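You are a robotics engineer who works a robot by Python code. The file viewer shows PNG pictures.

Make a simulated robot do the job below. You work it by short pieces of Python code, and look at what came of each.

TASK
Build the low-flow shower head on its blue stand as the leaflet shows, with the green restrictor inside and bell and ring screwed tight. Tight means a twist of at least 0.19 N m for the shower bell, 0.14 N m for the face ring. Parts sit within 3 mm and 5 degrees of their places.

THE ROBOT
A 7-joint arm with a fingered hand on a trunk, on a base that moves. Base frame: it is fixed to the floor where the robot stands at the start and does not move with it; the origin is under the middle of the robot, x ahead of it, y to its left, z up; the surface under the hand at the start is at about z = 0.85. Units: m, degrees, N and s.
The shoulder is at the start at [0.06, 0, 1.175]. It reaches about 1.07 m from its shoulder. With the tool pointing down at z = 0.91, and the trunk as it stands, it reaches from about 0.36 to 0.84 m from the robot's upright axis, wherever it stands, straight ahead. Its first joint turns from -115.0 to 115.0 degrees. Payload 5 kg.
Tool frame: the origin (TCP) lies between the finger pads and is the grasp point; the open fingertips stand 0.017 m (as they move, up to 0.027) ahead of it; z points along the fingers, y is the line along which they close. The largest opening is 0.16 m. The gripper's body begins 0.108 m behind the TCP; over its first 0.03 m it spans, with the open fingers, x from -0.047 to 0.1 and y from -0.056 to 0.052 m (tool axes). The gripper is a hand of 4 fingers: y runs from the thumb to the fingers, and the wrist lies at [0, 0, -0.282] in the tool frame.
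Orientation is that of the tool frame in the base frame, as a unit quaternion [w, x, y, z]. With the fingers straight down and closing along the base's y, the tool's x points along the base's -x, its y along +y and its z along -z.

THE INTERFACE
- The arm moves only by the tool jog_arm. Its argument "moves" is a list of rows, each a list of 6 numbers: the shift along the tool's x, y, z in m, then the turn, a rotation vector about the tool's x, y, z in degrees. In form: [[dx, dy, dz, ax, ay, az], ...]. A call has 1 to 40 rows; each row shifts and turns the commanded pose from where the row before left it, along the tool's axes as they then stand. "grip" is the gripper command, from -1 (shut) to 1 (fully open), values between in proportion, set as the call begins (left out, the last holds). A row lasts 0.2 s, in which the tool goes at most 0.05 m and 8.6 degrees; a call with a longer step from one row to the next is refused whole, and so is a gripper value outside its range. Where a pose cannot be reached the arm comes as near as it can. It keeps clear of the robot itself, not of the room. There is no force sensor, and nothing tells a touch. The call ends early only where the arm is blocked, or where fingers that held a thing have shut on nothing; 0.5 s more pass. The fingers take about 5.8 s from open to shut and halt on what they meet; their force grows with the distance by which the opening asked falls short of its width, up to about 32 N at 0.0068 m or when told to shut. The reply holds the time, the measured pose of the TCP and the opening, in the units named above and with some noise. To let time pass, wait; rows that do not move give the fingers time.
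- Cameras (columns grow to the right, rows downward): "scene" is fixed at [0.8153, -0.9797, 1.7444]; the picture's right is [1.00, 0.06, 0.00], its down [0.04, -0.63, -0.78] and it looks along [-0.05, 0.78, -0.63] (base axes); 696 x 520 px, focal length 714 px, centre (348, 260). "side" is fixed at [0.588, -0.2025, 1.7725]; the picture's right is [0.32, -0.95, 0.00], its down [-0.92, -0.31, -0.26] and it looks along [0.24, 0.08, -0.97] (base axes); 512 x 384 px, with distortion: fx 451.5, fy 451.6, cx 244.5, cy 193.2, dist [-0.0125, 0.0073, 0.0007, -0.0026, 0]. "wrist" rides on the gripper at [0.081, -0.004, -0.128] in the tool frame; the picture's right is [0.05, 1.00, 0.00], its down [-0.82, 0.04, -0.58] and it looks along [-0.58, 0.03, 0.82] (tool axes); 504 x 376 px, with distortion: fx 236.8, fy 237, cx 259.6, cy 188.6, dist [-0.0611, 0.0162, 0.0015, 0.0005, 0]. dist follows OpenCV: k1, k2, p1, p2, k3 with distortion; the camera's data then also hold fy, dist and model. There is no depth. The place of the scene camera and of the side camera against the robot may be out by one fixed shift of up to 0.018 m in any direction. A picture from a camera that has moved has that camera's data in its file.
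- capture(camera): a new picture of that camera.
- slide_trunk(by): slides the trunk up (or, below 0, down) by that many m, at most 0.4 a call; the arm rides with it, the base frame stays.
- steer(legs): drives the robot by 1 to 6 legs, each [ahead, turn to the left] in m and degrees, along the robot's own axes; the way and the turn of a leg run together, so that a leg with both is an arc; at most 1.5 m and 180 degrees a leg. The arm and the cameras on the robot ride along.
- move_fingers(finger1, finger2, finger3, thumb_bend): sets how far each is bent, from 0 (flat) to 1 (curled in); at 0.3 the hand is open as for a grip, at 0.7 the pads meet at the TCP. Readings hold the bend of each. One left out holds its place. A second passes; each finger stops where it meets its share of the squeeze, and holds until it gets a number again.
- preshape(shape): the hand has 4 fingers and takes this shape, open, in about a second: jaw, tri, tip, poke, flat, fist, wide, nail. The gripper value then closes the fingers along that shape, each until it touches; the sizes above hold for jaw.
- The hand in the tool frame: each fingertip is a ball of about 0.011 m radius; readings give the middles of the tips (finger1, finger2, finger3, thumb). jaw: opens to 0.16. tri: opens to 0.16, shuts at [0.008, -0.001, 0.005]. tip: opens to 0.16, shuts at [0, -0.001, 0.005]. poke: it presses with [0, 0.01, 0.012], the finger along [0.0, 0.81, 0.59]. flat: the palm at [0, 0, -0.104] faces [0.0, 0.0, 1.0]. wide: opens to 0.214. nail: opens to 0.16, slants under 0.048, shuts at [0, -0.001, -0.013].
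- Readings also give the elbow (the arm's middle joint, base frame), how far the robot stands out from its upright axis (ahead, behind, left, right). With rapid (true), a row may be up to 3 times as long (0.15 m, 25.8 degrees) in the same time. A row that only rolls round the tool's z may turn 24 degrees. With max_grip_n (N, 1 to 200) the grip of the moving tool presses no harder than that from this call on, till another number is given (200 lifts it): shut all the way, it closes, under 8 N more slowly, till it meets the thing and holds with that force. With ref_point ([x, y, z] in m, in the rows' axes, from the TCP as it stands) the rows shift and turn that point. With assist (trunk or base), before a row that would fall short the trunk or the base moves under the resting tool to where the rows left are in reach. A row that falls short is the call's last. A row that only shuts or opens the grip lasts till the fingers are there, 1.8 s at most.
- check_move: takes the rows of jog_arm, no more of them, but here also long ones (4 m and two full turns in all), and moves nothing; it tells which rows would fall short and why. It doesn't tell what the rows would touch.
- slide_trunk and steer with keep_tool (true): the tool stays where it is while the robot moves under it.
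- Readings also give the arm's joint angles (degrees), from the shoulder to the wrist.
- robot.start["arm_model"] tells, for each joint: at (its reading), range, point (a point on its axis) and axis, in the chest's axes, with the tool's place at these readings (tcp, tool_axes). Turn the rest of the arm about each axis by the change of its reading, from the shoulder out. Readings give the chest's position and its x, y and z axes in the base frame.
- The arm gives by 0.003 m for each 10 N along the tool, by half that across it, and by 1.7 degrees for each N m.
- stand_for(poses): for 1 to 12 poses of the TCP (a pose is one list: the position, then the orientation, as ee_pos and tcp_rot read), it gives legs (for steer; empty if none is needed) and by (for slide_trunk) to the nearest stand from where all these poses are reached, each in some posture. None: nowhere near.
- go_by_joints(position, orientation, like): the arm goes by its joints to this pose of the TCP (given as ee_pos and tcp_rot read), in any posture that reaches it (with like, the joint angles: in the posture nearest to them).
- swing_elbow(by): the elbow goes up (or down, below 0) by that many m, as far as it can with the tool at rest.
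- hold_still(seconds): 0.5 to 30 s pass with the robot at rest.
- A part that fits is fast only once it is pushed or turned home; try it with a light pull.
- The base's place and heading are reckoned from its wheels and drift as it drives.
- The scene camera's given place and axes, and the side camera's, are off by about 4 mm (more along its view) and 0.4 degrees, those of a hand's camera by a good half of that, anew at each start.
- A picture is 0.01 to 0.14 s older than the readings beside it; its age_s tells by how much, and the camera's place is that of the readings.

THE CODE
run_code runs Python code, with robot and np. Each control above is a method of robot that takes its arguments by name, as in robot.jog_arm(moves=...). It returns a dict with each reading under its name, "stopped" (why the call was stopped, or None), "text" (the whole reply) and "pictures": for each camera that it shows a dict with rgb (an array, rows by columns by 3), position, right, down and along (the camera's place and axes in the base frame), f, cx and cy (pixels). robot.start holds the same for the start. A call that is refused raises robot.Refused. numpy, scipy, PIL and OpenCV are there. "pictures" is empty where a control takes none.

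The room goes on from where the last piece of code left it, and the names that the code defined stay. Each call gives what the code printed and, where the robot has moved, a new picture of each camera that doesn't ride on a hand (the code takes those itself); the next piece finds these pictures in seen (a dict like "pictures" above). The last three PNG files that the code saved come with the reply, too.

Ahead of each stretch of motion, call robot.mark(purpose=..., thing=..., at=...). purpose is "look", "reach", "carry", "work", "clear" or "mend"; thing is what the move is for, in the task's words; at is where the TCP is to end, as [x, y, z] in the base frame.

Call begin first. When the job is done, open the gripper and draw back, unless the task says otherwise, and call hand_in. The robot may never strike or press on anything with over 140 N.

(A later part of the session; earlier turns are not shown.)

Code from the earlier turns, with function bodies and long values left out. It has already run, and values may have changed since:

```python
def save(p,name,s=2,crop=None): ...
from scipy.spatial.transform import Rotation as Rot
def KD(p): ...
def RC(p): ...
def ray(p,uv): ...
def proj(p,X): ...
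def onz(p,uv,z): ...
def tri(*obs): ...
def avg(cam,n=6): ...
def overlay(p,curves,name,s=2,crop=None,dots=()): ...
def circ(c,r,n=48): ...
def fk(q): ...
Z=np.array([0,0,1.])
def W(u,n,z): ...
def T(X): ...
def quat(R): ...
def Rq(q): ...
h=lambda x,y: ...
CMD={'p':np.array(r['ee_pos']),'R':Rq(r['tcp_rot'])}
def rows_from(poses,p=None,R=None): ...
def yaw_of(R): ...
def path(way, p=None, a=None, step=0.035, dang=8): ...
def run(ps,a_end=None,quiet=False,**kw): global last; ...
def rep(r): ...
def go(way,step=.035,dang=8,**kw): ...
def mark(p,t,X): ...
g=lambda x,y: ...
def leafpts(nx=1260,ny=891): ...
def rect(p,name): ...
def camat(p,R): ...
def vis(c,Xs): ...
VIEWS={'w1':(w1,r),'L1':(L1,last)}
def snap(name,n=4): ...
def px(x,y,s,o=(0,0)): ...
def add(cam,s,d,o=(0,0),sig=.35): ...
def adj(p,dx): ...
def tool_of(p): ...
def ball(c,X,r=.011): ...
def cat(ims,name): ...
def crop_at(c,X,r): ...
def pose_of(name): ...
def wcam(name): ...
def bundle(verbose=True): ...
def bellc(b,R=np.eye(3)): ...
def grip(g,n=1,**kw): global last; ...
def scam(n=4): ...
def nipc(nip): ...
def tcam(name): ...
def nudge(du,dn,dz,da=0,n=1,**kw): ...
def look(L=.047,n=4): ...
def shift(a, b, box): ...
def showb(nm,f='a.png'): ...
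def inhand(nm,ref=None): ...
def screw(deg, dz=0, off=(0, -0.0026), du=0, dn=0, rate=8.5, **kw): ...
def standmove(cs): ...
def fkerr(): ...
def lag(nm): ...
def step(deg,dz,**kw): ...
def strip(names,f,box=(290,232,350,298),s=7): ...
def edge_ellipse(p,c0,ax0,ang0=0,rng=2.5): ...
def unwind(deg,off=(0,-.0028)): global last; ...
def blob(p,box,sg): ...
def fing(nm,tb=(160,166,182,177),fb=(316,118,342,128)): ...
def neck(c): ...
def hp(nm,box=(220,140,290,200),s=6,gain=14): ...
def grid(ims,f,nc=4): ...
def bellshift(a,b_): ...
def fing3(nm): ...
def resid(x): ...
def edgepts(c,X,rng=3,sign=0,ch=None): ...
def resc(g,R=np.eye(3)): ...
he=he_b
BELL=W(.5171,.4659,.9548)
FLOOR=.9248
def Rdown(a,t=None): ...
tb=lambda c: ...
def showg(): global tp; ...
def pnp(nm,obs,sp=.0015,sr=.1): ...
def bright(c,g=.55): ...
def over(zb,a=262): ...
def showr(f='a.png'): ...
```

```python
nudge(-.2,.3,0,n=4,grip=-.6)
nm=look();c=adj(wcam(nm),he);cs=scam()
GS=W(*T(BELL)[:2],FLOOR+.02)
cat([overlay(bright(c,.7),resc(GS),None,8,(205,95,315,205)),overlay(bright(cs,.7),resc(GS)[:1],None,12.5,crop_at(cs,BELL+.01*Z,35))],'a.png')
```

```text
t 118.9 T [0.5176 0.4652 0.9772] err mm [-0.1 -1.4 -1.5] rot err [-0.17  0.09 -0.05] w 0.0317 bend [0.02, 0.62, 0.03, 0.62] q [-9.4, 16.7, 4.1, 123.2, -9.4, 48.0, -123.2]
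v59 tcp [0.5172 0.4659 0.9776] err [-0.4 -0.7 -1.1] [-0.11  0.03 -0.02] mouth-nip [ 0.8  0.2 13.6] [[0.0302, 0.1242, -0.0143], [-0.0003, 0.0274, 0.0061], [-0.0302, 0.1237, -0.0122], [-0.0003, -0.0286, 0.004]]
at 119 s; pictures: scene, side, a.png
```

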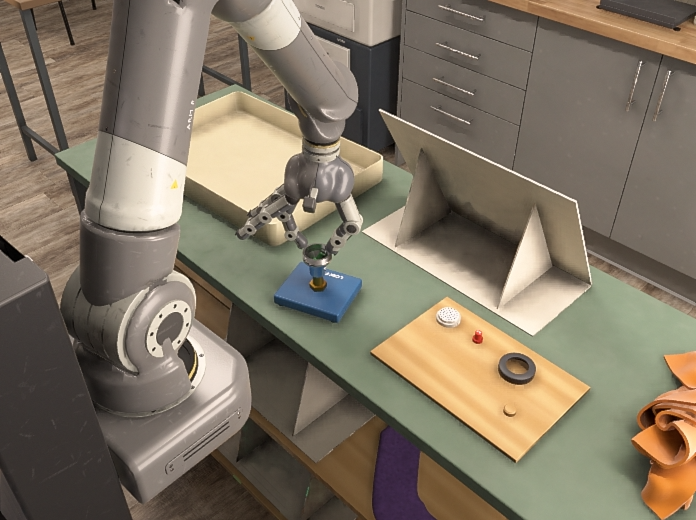

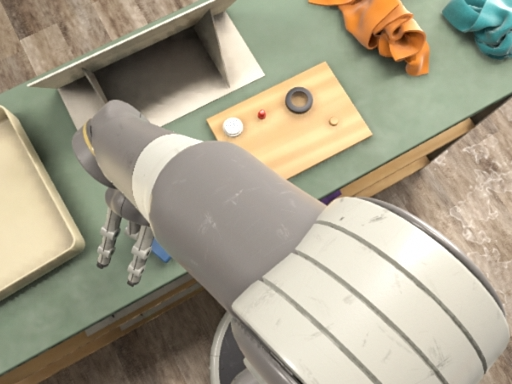

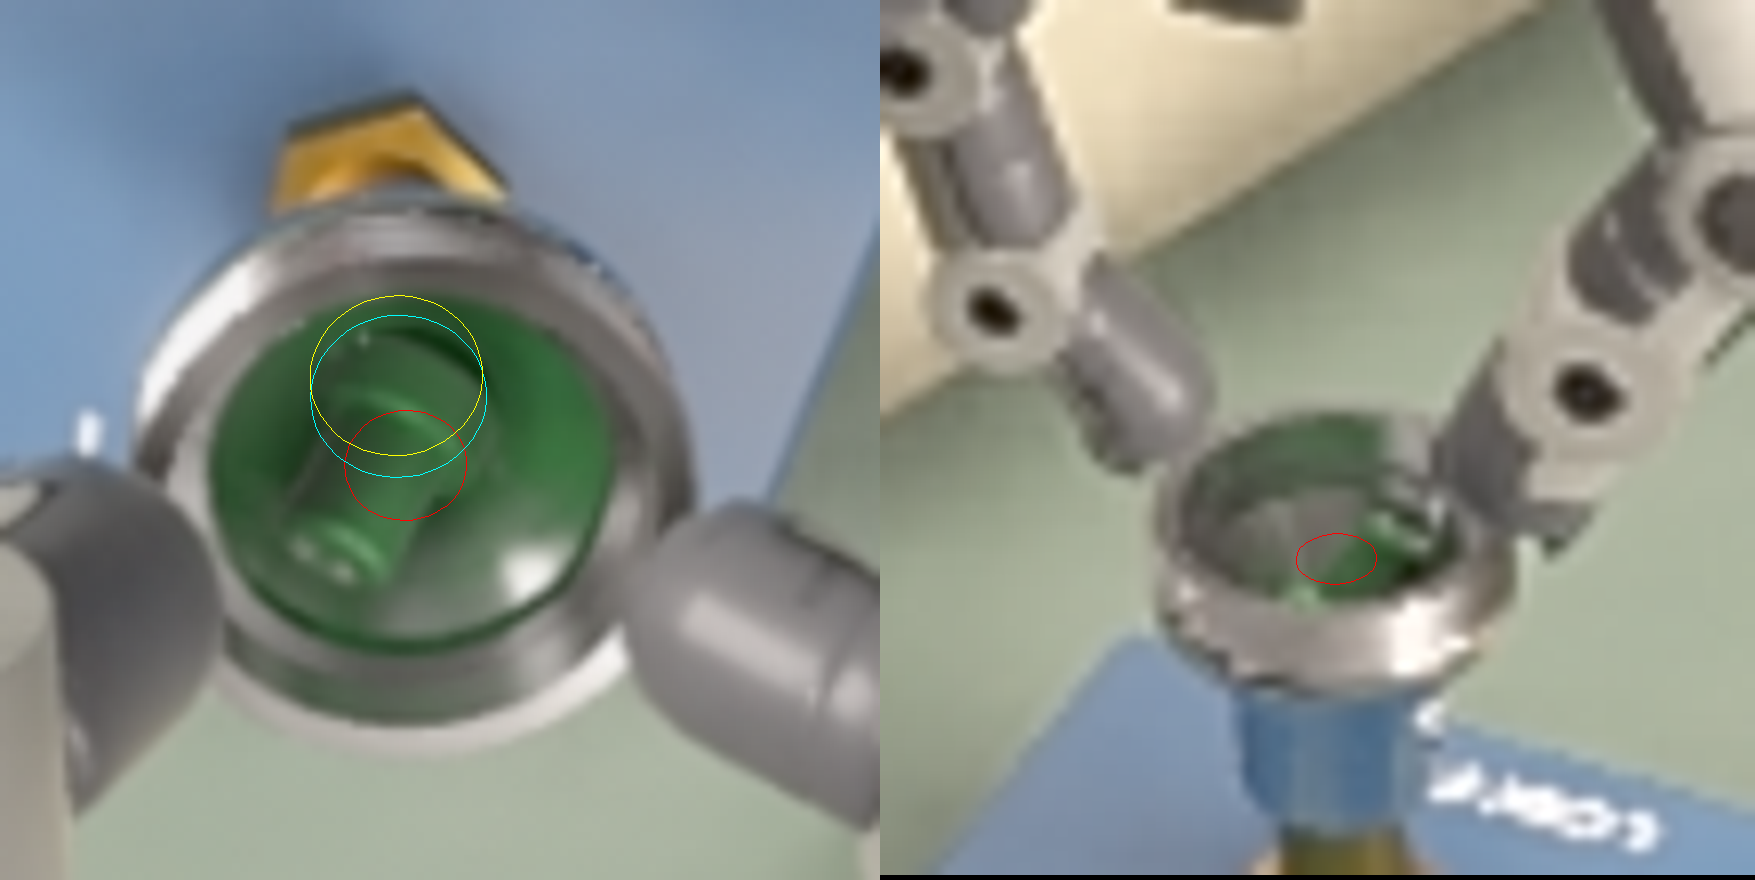

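```python
v59=snap('v59',12);c=adj(wcam('v59'),he);cs=scam(12)
def enh(c,box,s,lo=10,hi=130):
    d=dict(c);d['rgb']=np.clip((c['rgb']-lo)/(hi-lo),0,1)**.8*255;return d
def rmodel(top,tilt,azi):
    # azi: lean direction in table frame (deg from +u)
    d=W(np.cos(np.radians(azi)),np.sin(np.radians(azi)),0);R=Rot.from_rotvec(np.cross(Z,d)*np.radians(tilt)).as_matrix()
    f=lambda dz,r:top+circ([0,0,dz],r)@R.T
    return [(f(0,.0052),'red'),(f(-.015,.0057),'magenta'),(f(-.015,.0085),'cyan'),(f(-.02,.0085),'yellow')],R
uvt=px(325,560,8,(205,95))
X,e=tri((c,uvt),(cs,px(1385,527,12.5,crop_at(cs,BELL+.01*Z,35)[:2])-[0,.7]));print(1000*T(X-BELL),e)
for z in (-.008,-.010,-.012,-.014): print(1000*T(onz(c,uvt,BELL[2]+z)-BELL))
top=onz(c,uvt,BELL[2]-.0095)
cu,Rr=rmodel(top,38,98);print('bottom centre',1000*T(top-.02*Rr[:,2]-BELL))
bx=(225,125,285,185)
cat([overlay(enh(c,0,0),[],None,14,bx),overlay(enh(c,0,0),cu,None,14,bx)],'a.png')
bx=crop_at(cs,BELL,18)
cat([overlay(enh(cs,0,0,10,200),[],None,22,bx),overlay(enh(cs,0,0,10,200),cu,None,22,bx)],'b.png')
```

```text
[ 38.1302  62.2587 -19.4378] [0.061, 0.061]
[ 1.0193 11.5989 -8.    ]
[  0.3409  12.5034 -10.    ]
[ -0.3375  13.4079 -12.    ]
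[ -1.0159  14.3125 -14.    ]
bottom centre [  2.2242   0.0839 -25.2602]
at 119 s; pictures: a.png, b.png
```

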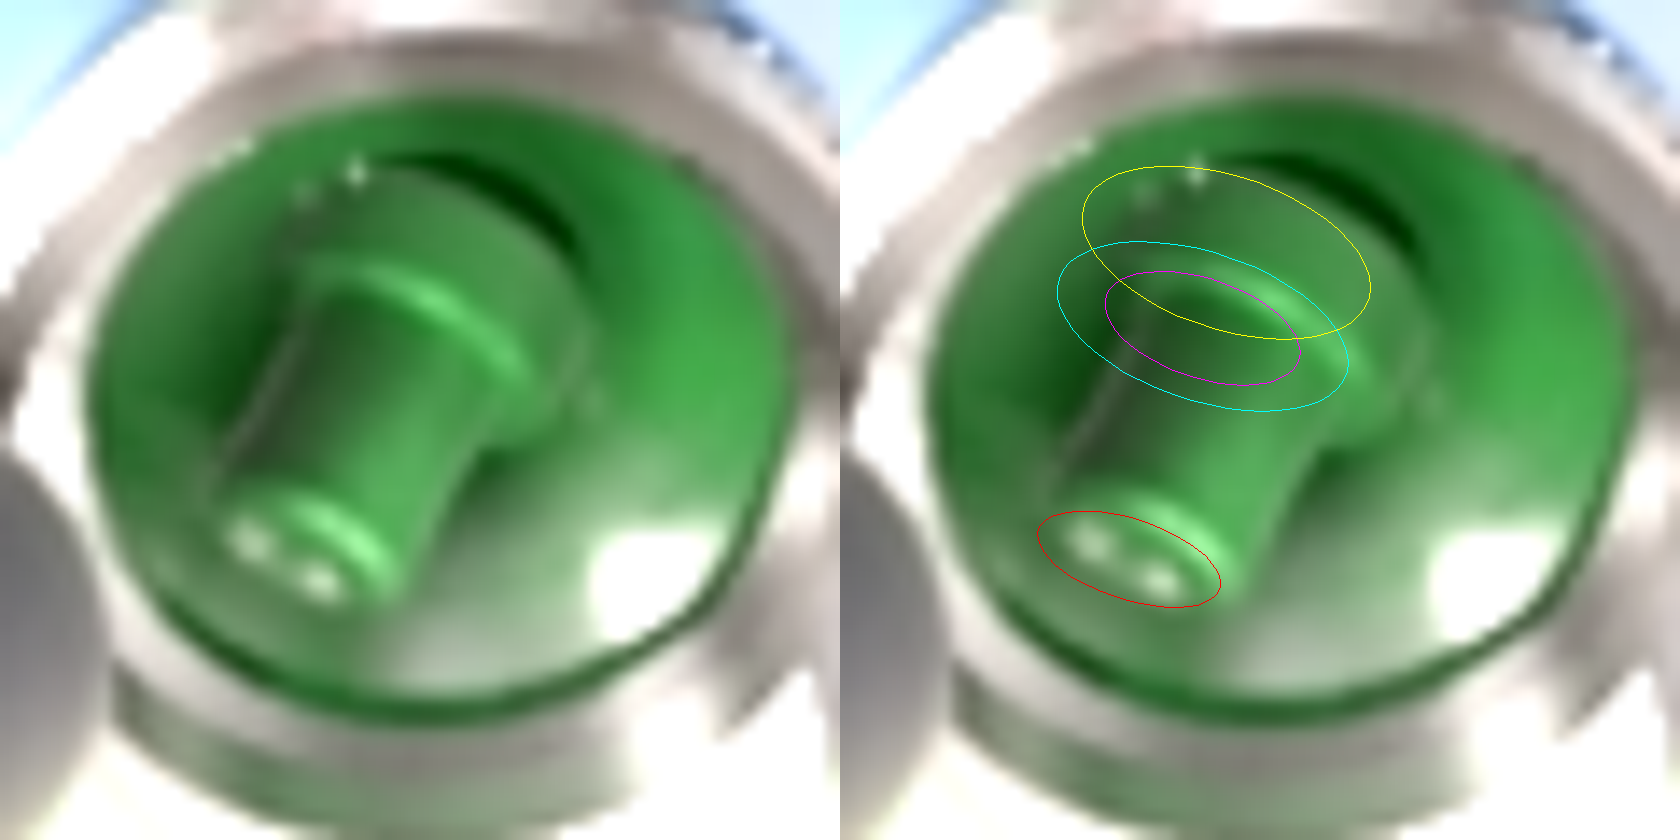

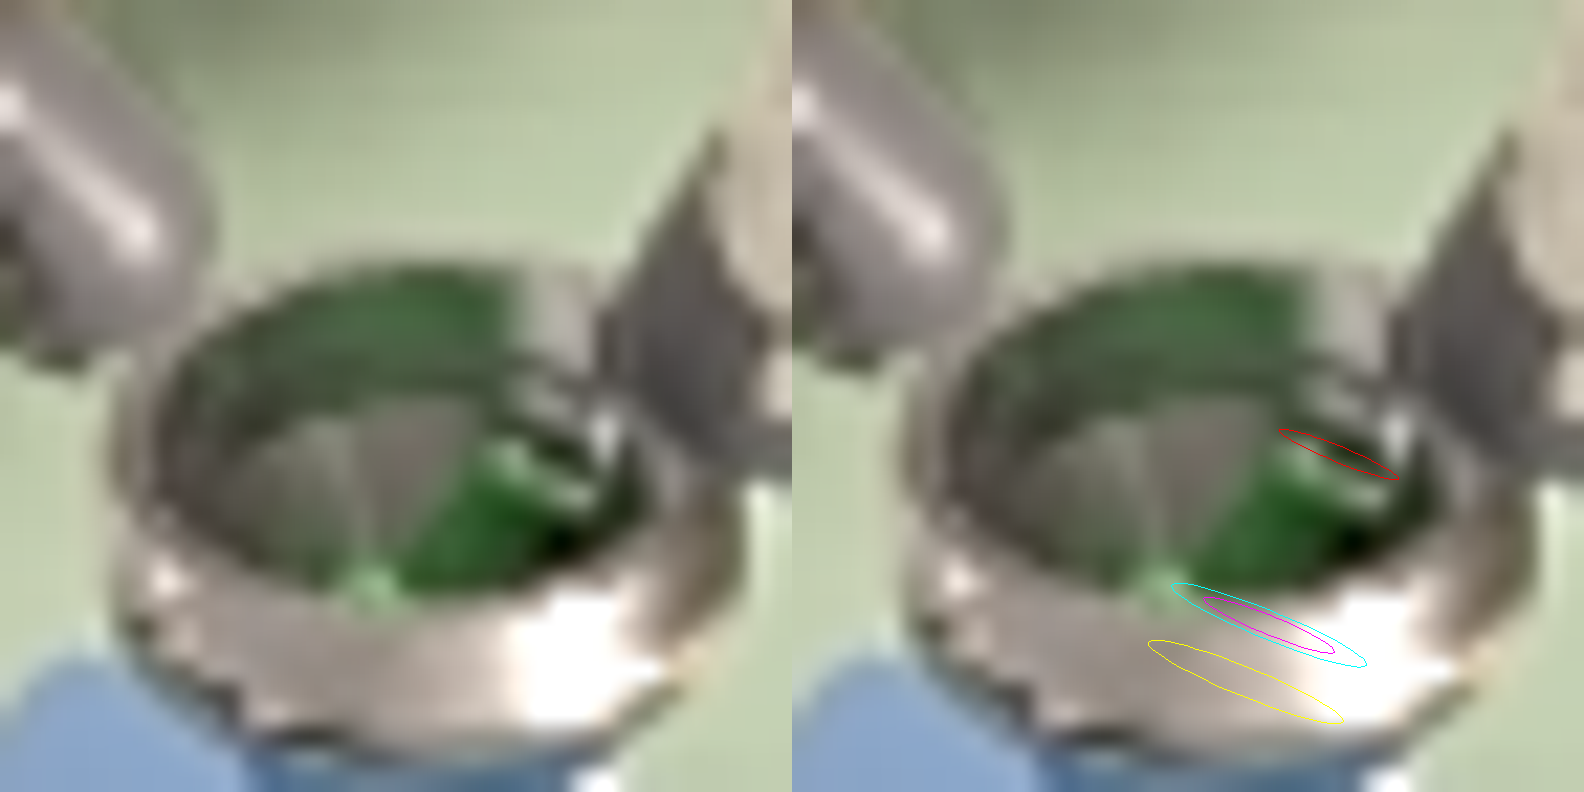

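```python
AZ=86;S=W(np.cos(np.radians(AZ)),np.sin(np.radians(AZ)),0);Q=np.cross(Z,S)
fb=np.array([0,.0272,.0062])
nail=fb+Rdown(0).T@Rdown(0,0)@np.array([0,.0033,.0108])
YA=AZ+180-42.5
def nail_at(s,z,q=0): return BELL+(s*S+q*Q+z*Z)/1000-Rdown(YA)@nail
mark('mend','green restrictor',nail_at(-8.5,-17))
print(T(nail_at(-5.5,4)),T(CMD['p']))
go([(CMD['p']+W(.003,0,.006),256,.008),(nail_at(-5.5,6),YA,.008)])
def showm(tilt=47,top=None,f='a.png'):
    nm=look(n=8);p,R=pose_of(nm);c=adj(wcam(nm),he);cs=scam(8)
    d=p+R@nail-BELL;print('nail s,q,z',np.round(1000*np.array([d@S,d@Q,d[2]]),1))
    if top is None: top=BELL+(12.2*S-9.5*Z)/1000
    cu,_=rmodel(top,tilt,AZ);cu=cu+[(circ(BELL,.0212),'lime'),(np.array([p+R@(nail+[x,0,0]) for x in(-.0032,.0032)]),'white'),]
    bx=crop_at(c,BELL-.006*Z,42);bs=crop_at(cs,BELL+.004*Z,22)
    cat([overlay(enh(c,0,0,5,170),[],None,10,bx),overlay(enh(cs,0,0,5,220),[],None,19,bs)],f)
    cat([overlay(enh(c,0,0,5,170),cu+[(ball(c,p+R@fb,.009),'white')],None,10,bx),overlay(enh(cs,0,0,5,220),cu+[(ball(cs,p+R@fb,.009),'white')],None,19,bs)],'b.png')
    return nm
nm=showm()
```

```text
[0.5475 0.4583 0.9742] [0.5177 0.4667 0.9787]
t 120.4 T [0.5468 0.4559 0.9766] err mm [-0.7 -2.4  0.4] rot err [-0.15 -0.06 -0.08] w 0.0317 bend [0.02, 0.62, 0.03, 0.62] q [-11.8, 13.8, -2.6, 127.9, -4.5, 43.5, -90.3]
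v60 tcp [0.5466 0.4564 0.9765] err [-0.8 -1.8  0.4] [-0.2  -0.04 -0.02] mouth-nip [30.2 -9.3 12.5] [[0.0302, 0.1242, -0.0143], [-0.0003, 0.0274, 0.0061], [-0.0302, 0.1237, -0.0122], [-0.0003, -0.0286, 0.004]]
nail s,q,z [-7.4  0.8  6.5]
at 120 s; pictures: scene, side, a.png, b.png
```

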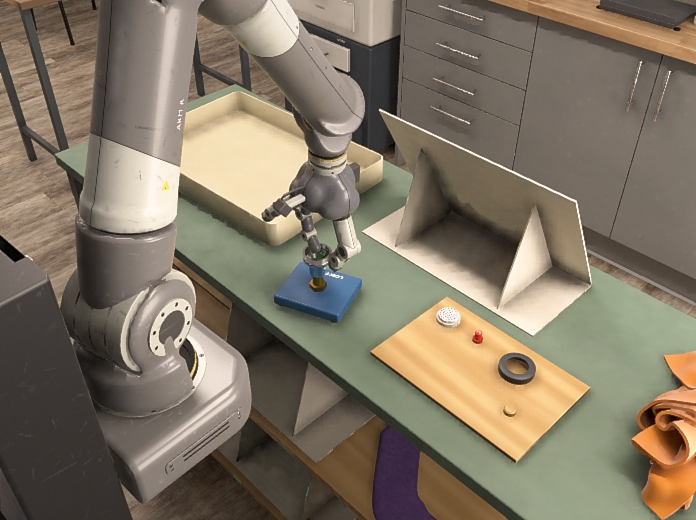

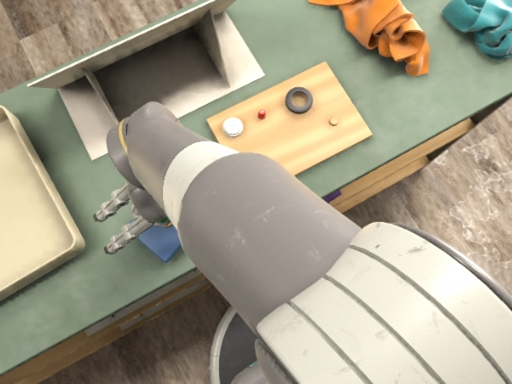

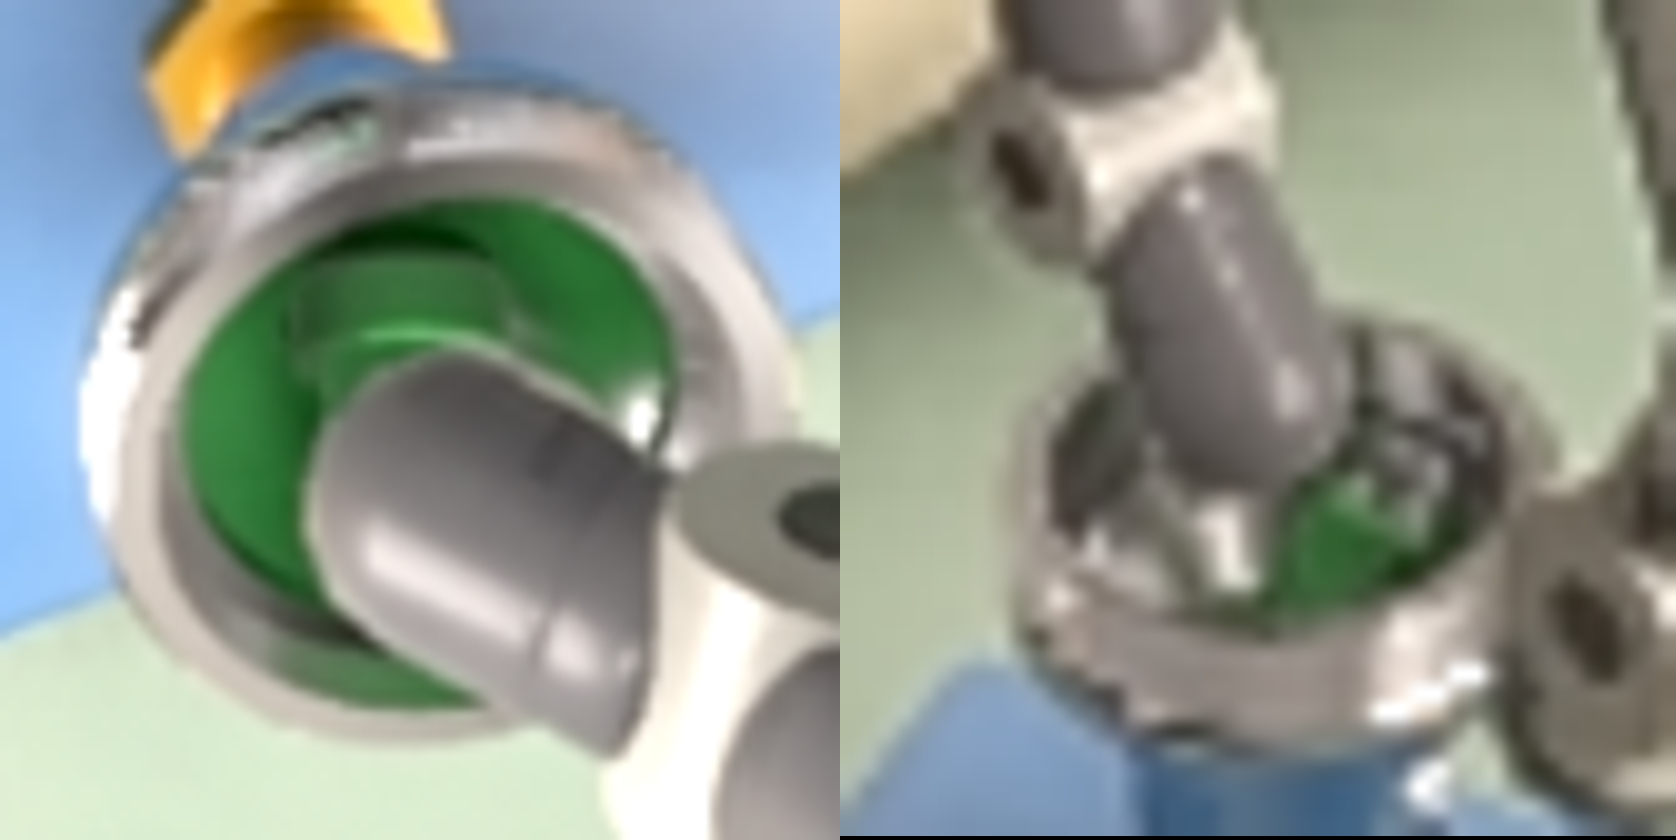

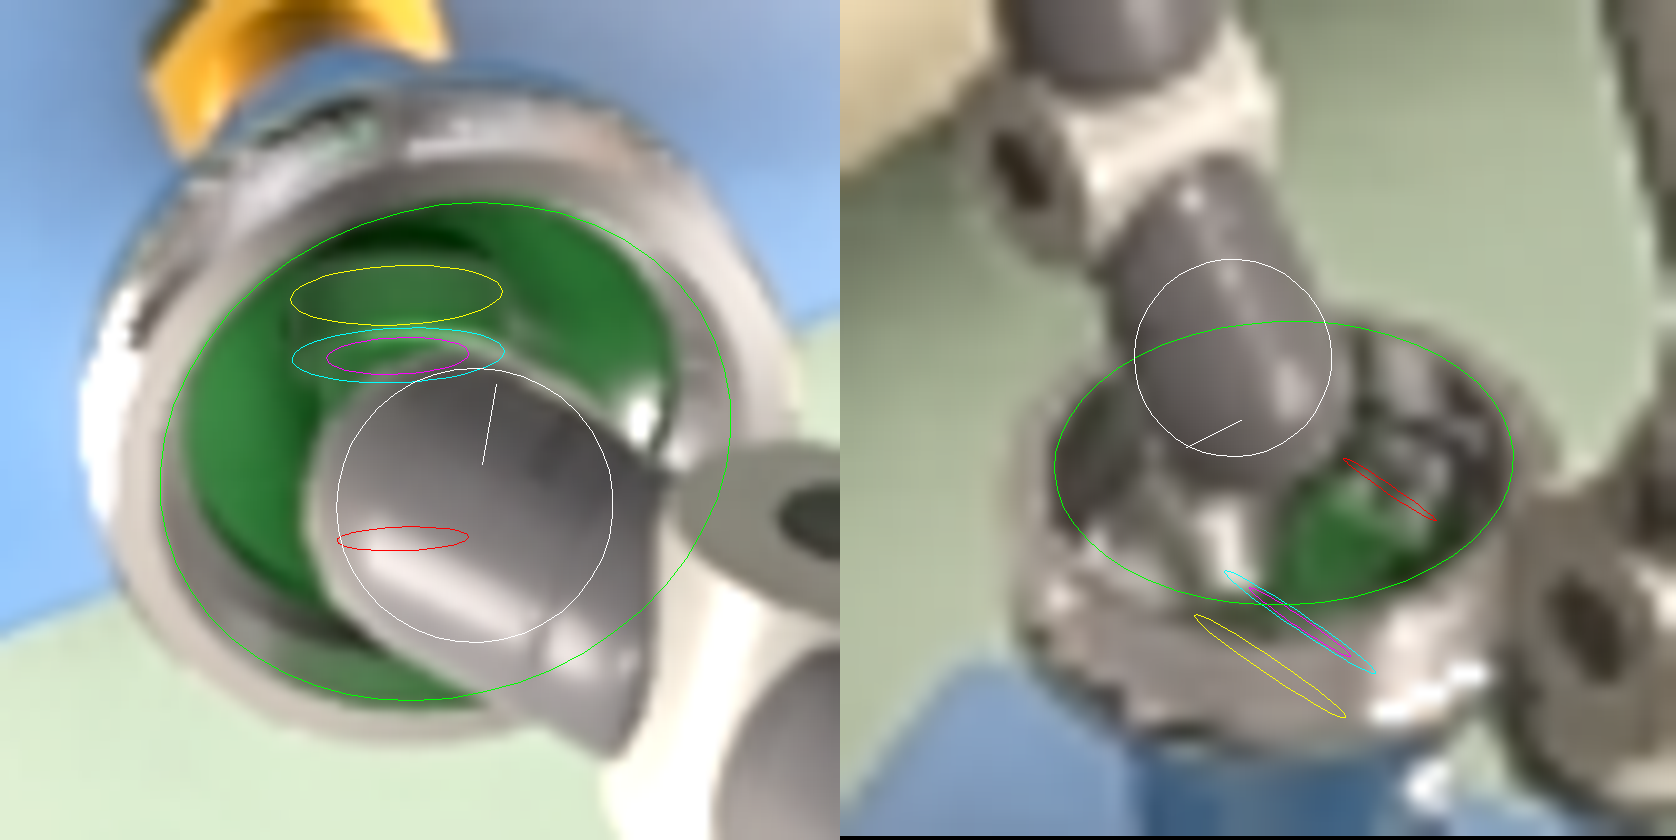

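```python
fb=np.array([0,.0255,.008]);nail=fb+Rdown(0).T@Rdown(0,0)@np.array([0,.0028,.012])
BIAS=W(.0005,.0009,0)
go([(nail_at(-5.3,-10.5,.5)+BIAS,YA,.004)])
nm=showm()
```

```text
t 121.5 T [0.5459 0.4579 0.9619] err mm [ 0.5 -1.7 -0.9] rot err [-0.16 -0.05 -0.34] w 0.0317 bend [0.02, 0.62, 0.03, 0.62] q [-11.8, 15.6, -2.3, 128.0, -3.8, 41.4, -90.0]
v61 tcp [0.5453 0.4586 0.9626] err [-0.1 -0.9 -0.2] [-0.13 -0.04 -0.25] mouth-nip [29.  -7.1 -1.4] [[0.0302, 0.1242, -0.0143], [-0.0003, 0.0274, 0.0061], [-0.0302, 0.1237, -0.0122], [-0.0003, -0.0286, 0.004]]
nail s,q,z [ -5.4   0.1 -10.6]
at 122 s; pictures: scene, side, a.png, b.png
```

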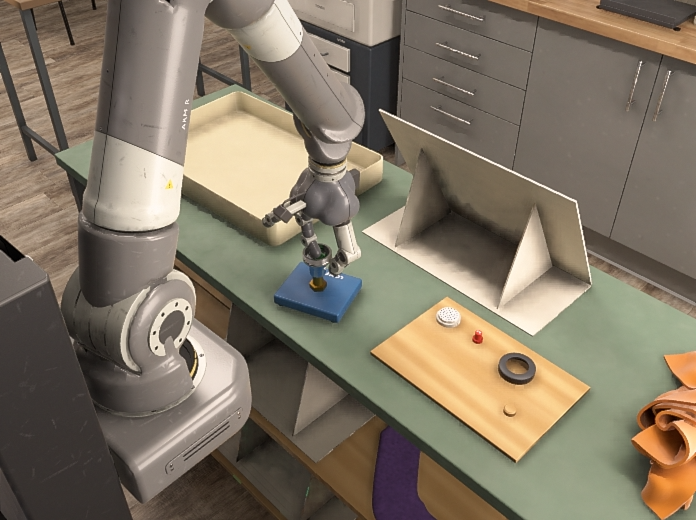

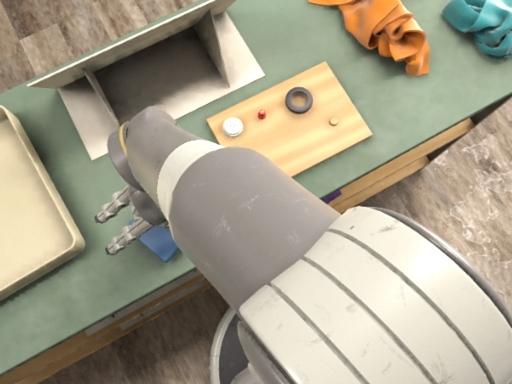

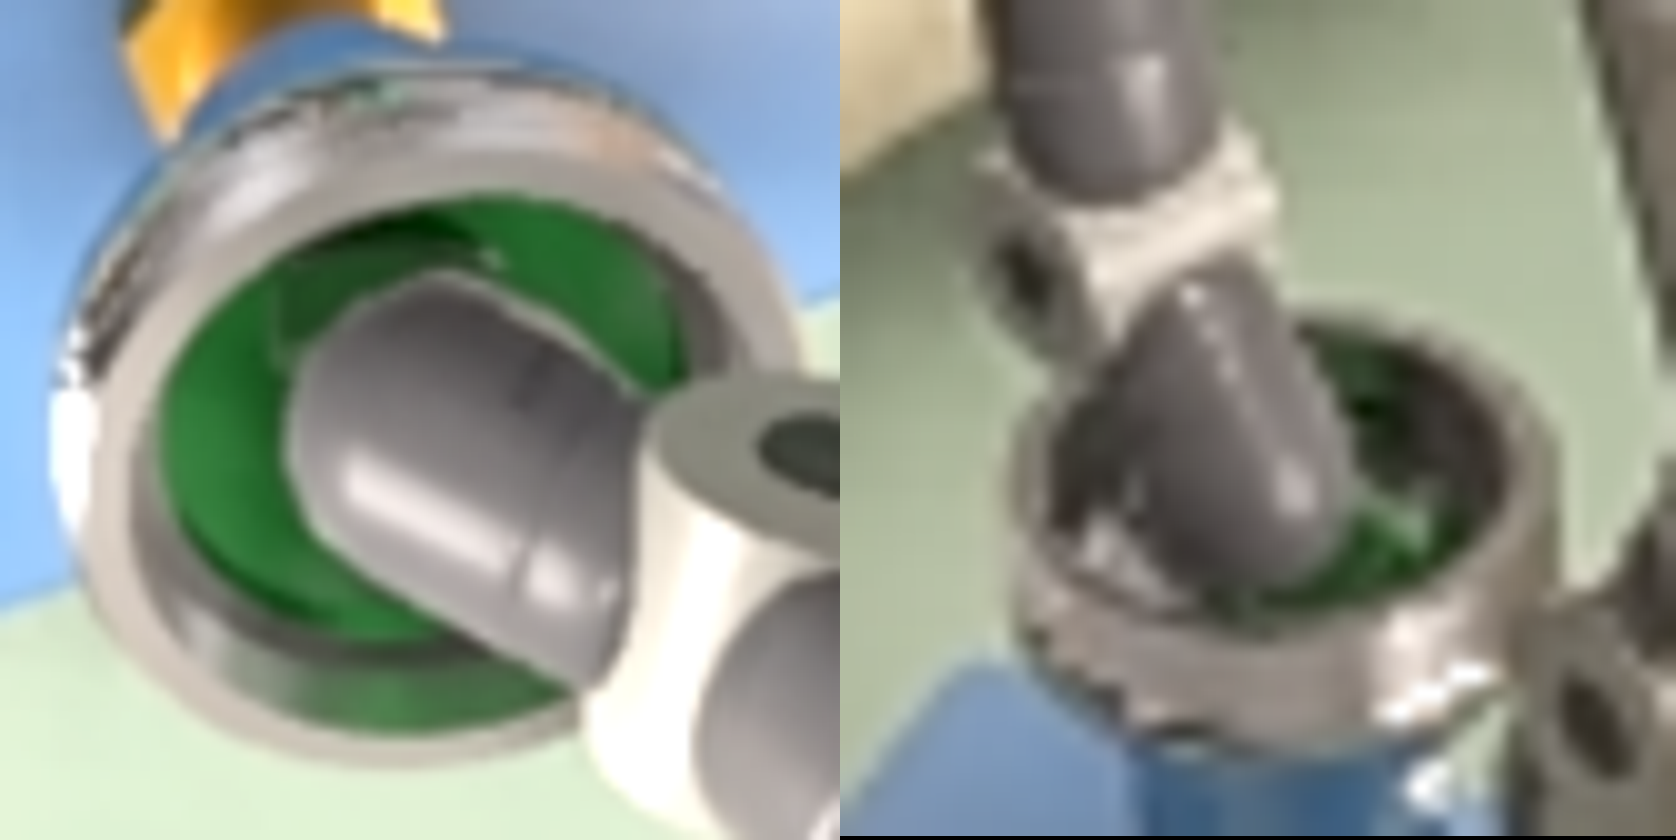

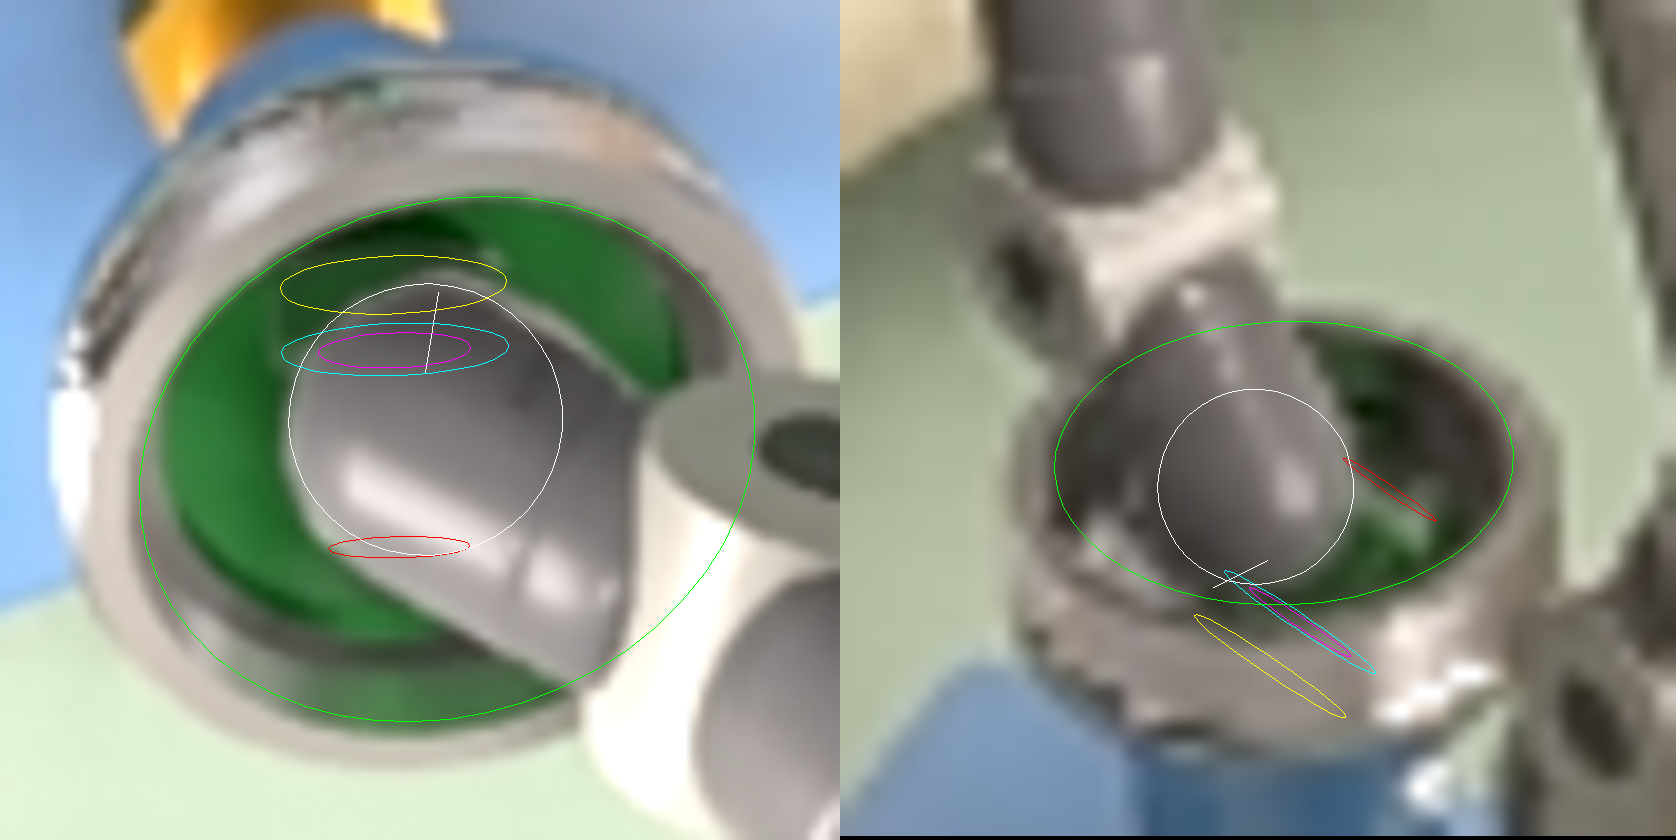

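```python
def mv(*steps,**kw):
    p=CMD['p'].copy();ps=[]
    for s_,q_,z_ in steps: p=p+(s_*S+q_*Q+z_*Z)/1000;ps.append((p,CMD['R']))
    run(ps,**kw)
mv((0,0,-1.2),(0,0,-1.2),(-.9,0,-.9),(-.8,0,-.9),(-.7,0,-.9))
nm=showm()
```

```text
t 122.9 T [0.5452 0.4574 0.9566] err mm [-0.   0.3 -1.1] rot err [-0.16 -0.05 -0.34] w 0.0318 bend [0.02, 0.62, 0.03, 0.62] q [-11.7, 16.1, -2.1, 128.4, -3.2, 40.3, -89.9]
v62 tcp [0.5454 0.4574 0.9572] err [ 0.2  0.3 -0.4] [-0.19  0.04 -0.25] mouth-nip [29.  -8.4 -6.8] [[0.0302, 0.1242, -0.0143], [-0.0003, 0.0266, 0.0063], [-0.0302, 0.1237, -0.0122], [-0.0003, -0.0286, 0.004]]
nail s,q,z [ -6.6  -0.1 -16. ]
at 123 s; pictures: scene, side, a.png, b.png
```

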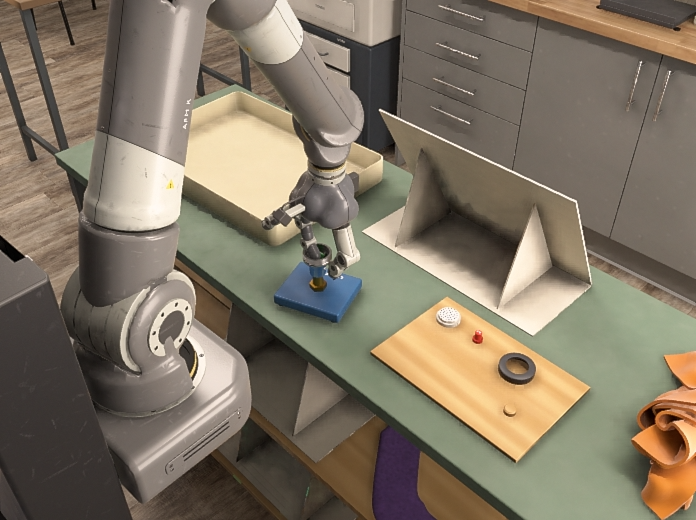

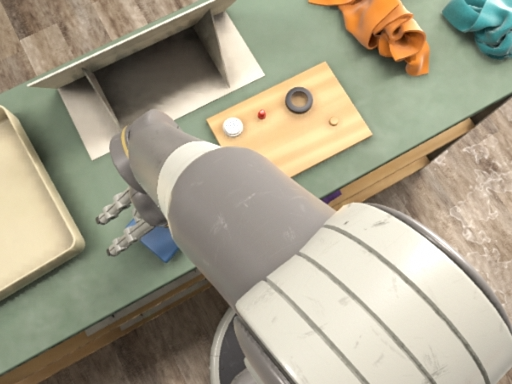

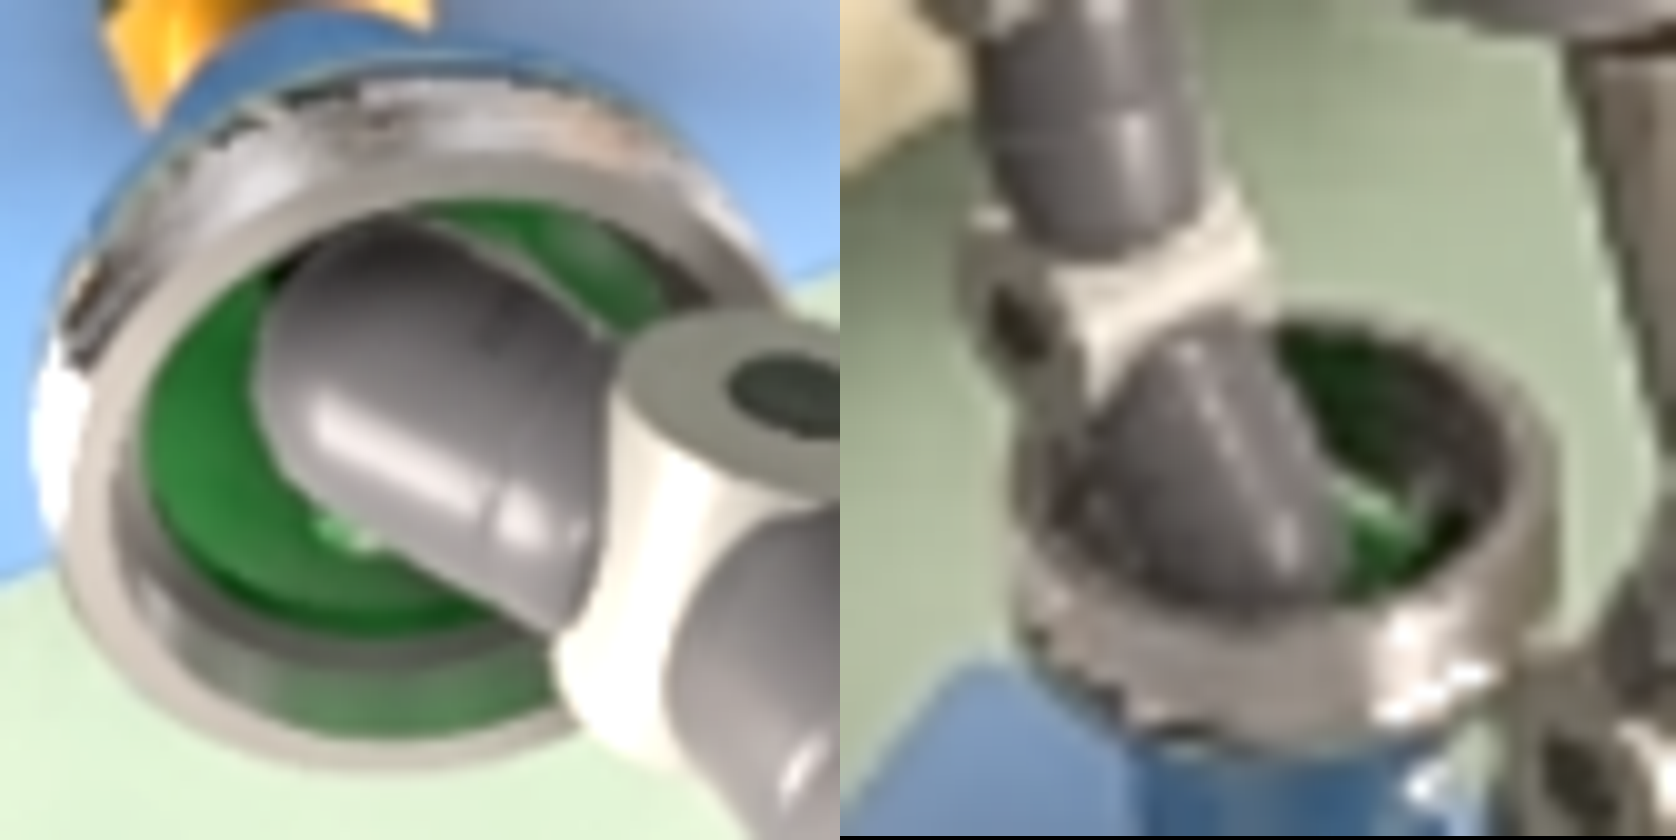

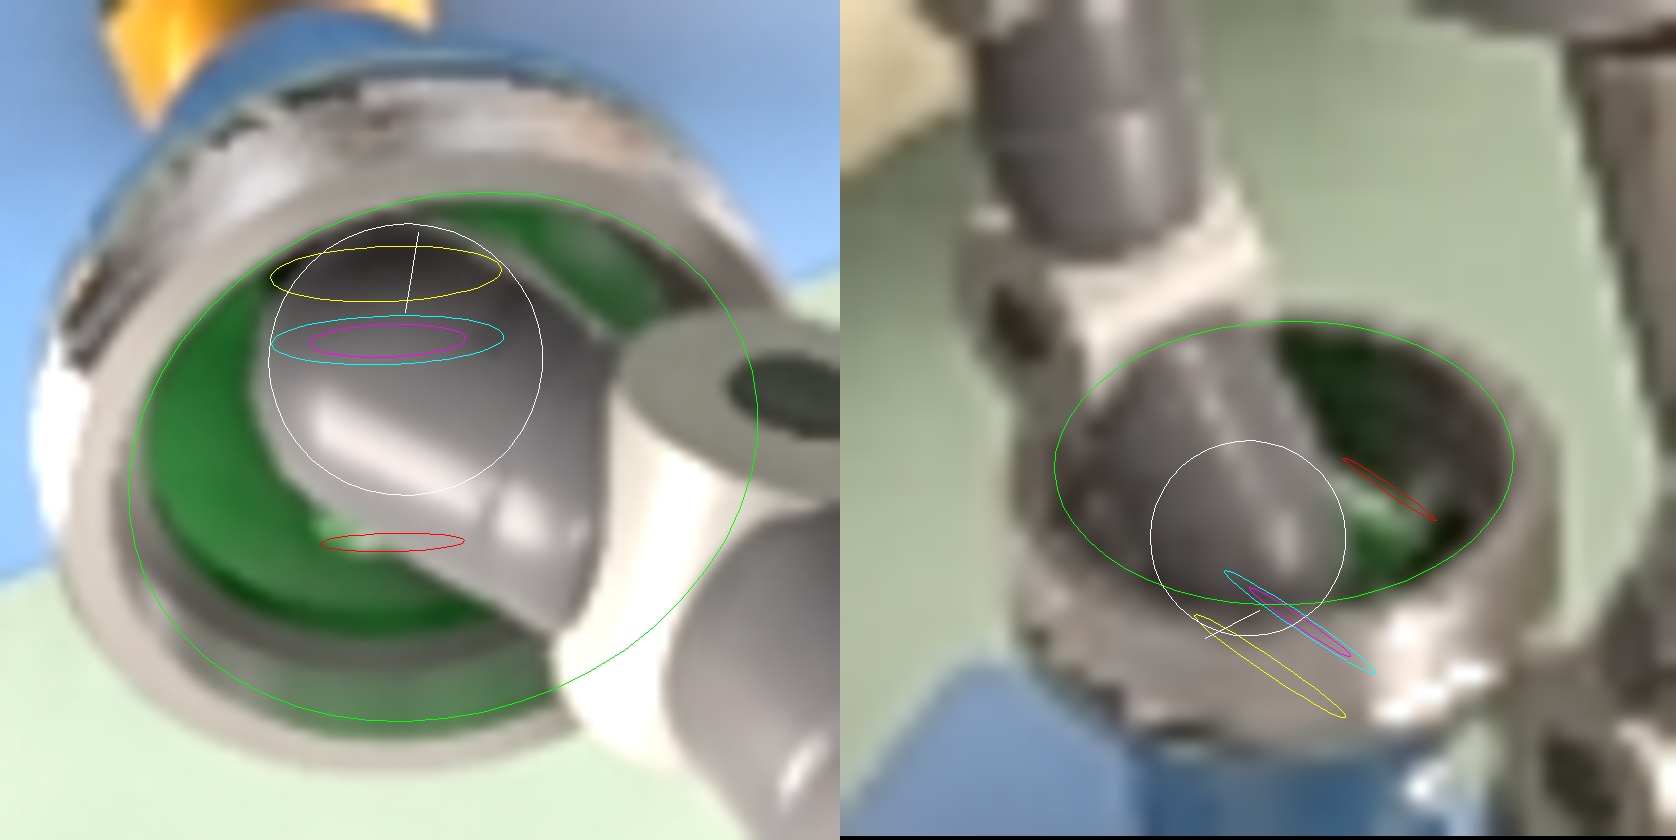

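```python
def f2(nm):
    p=VIEWS[nm][0];return edge_ellipse(p,blob(p,(330,170,345,182),(5,3)),(7.5,4.3),10,2)
mv((-.6,0,-.7),(-.6,0,-.7),(-.5,0,-.7))
nm=showm();print([f2(k) for k in ('v60','v61','v62',nm)])
```

```text
t 123.9 T [0.5444 0.4562 0.956 ] err mm [-0.7  0.8  0.4] rot err [-0.3   0.01 -0.19] w 0.0316 bend [0.02, 0.62, 0.03, 0.62] q [-11.7, 16.1, -2.1, 128.7, -3.0, 39.9, -89.8]
v63 tcp [0.5449 0.4555 0.9563] err [-0.2  0.1  0.7] [-0.27  0.02 -0.15] mouth-nip [ 28.4 -10.3  -7.7] [[0.0302, 0.1242, -0.0143], [-0.0003, 0.0266, 0.0063], [-0.0302, 0.1237, -0.0122], [-0.0003, -0.0286, 0.004]]
nail s,q,z [ -8.5   0.4 -16.8]
[array([336.75, 175.27]), array([336.76, 175.27]), array([335.77, 175.23]), array([336.05, 175.32])]
at 124 s; pictures: scene, side, a.png, b.png
```

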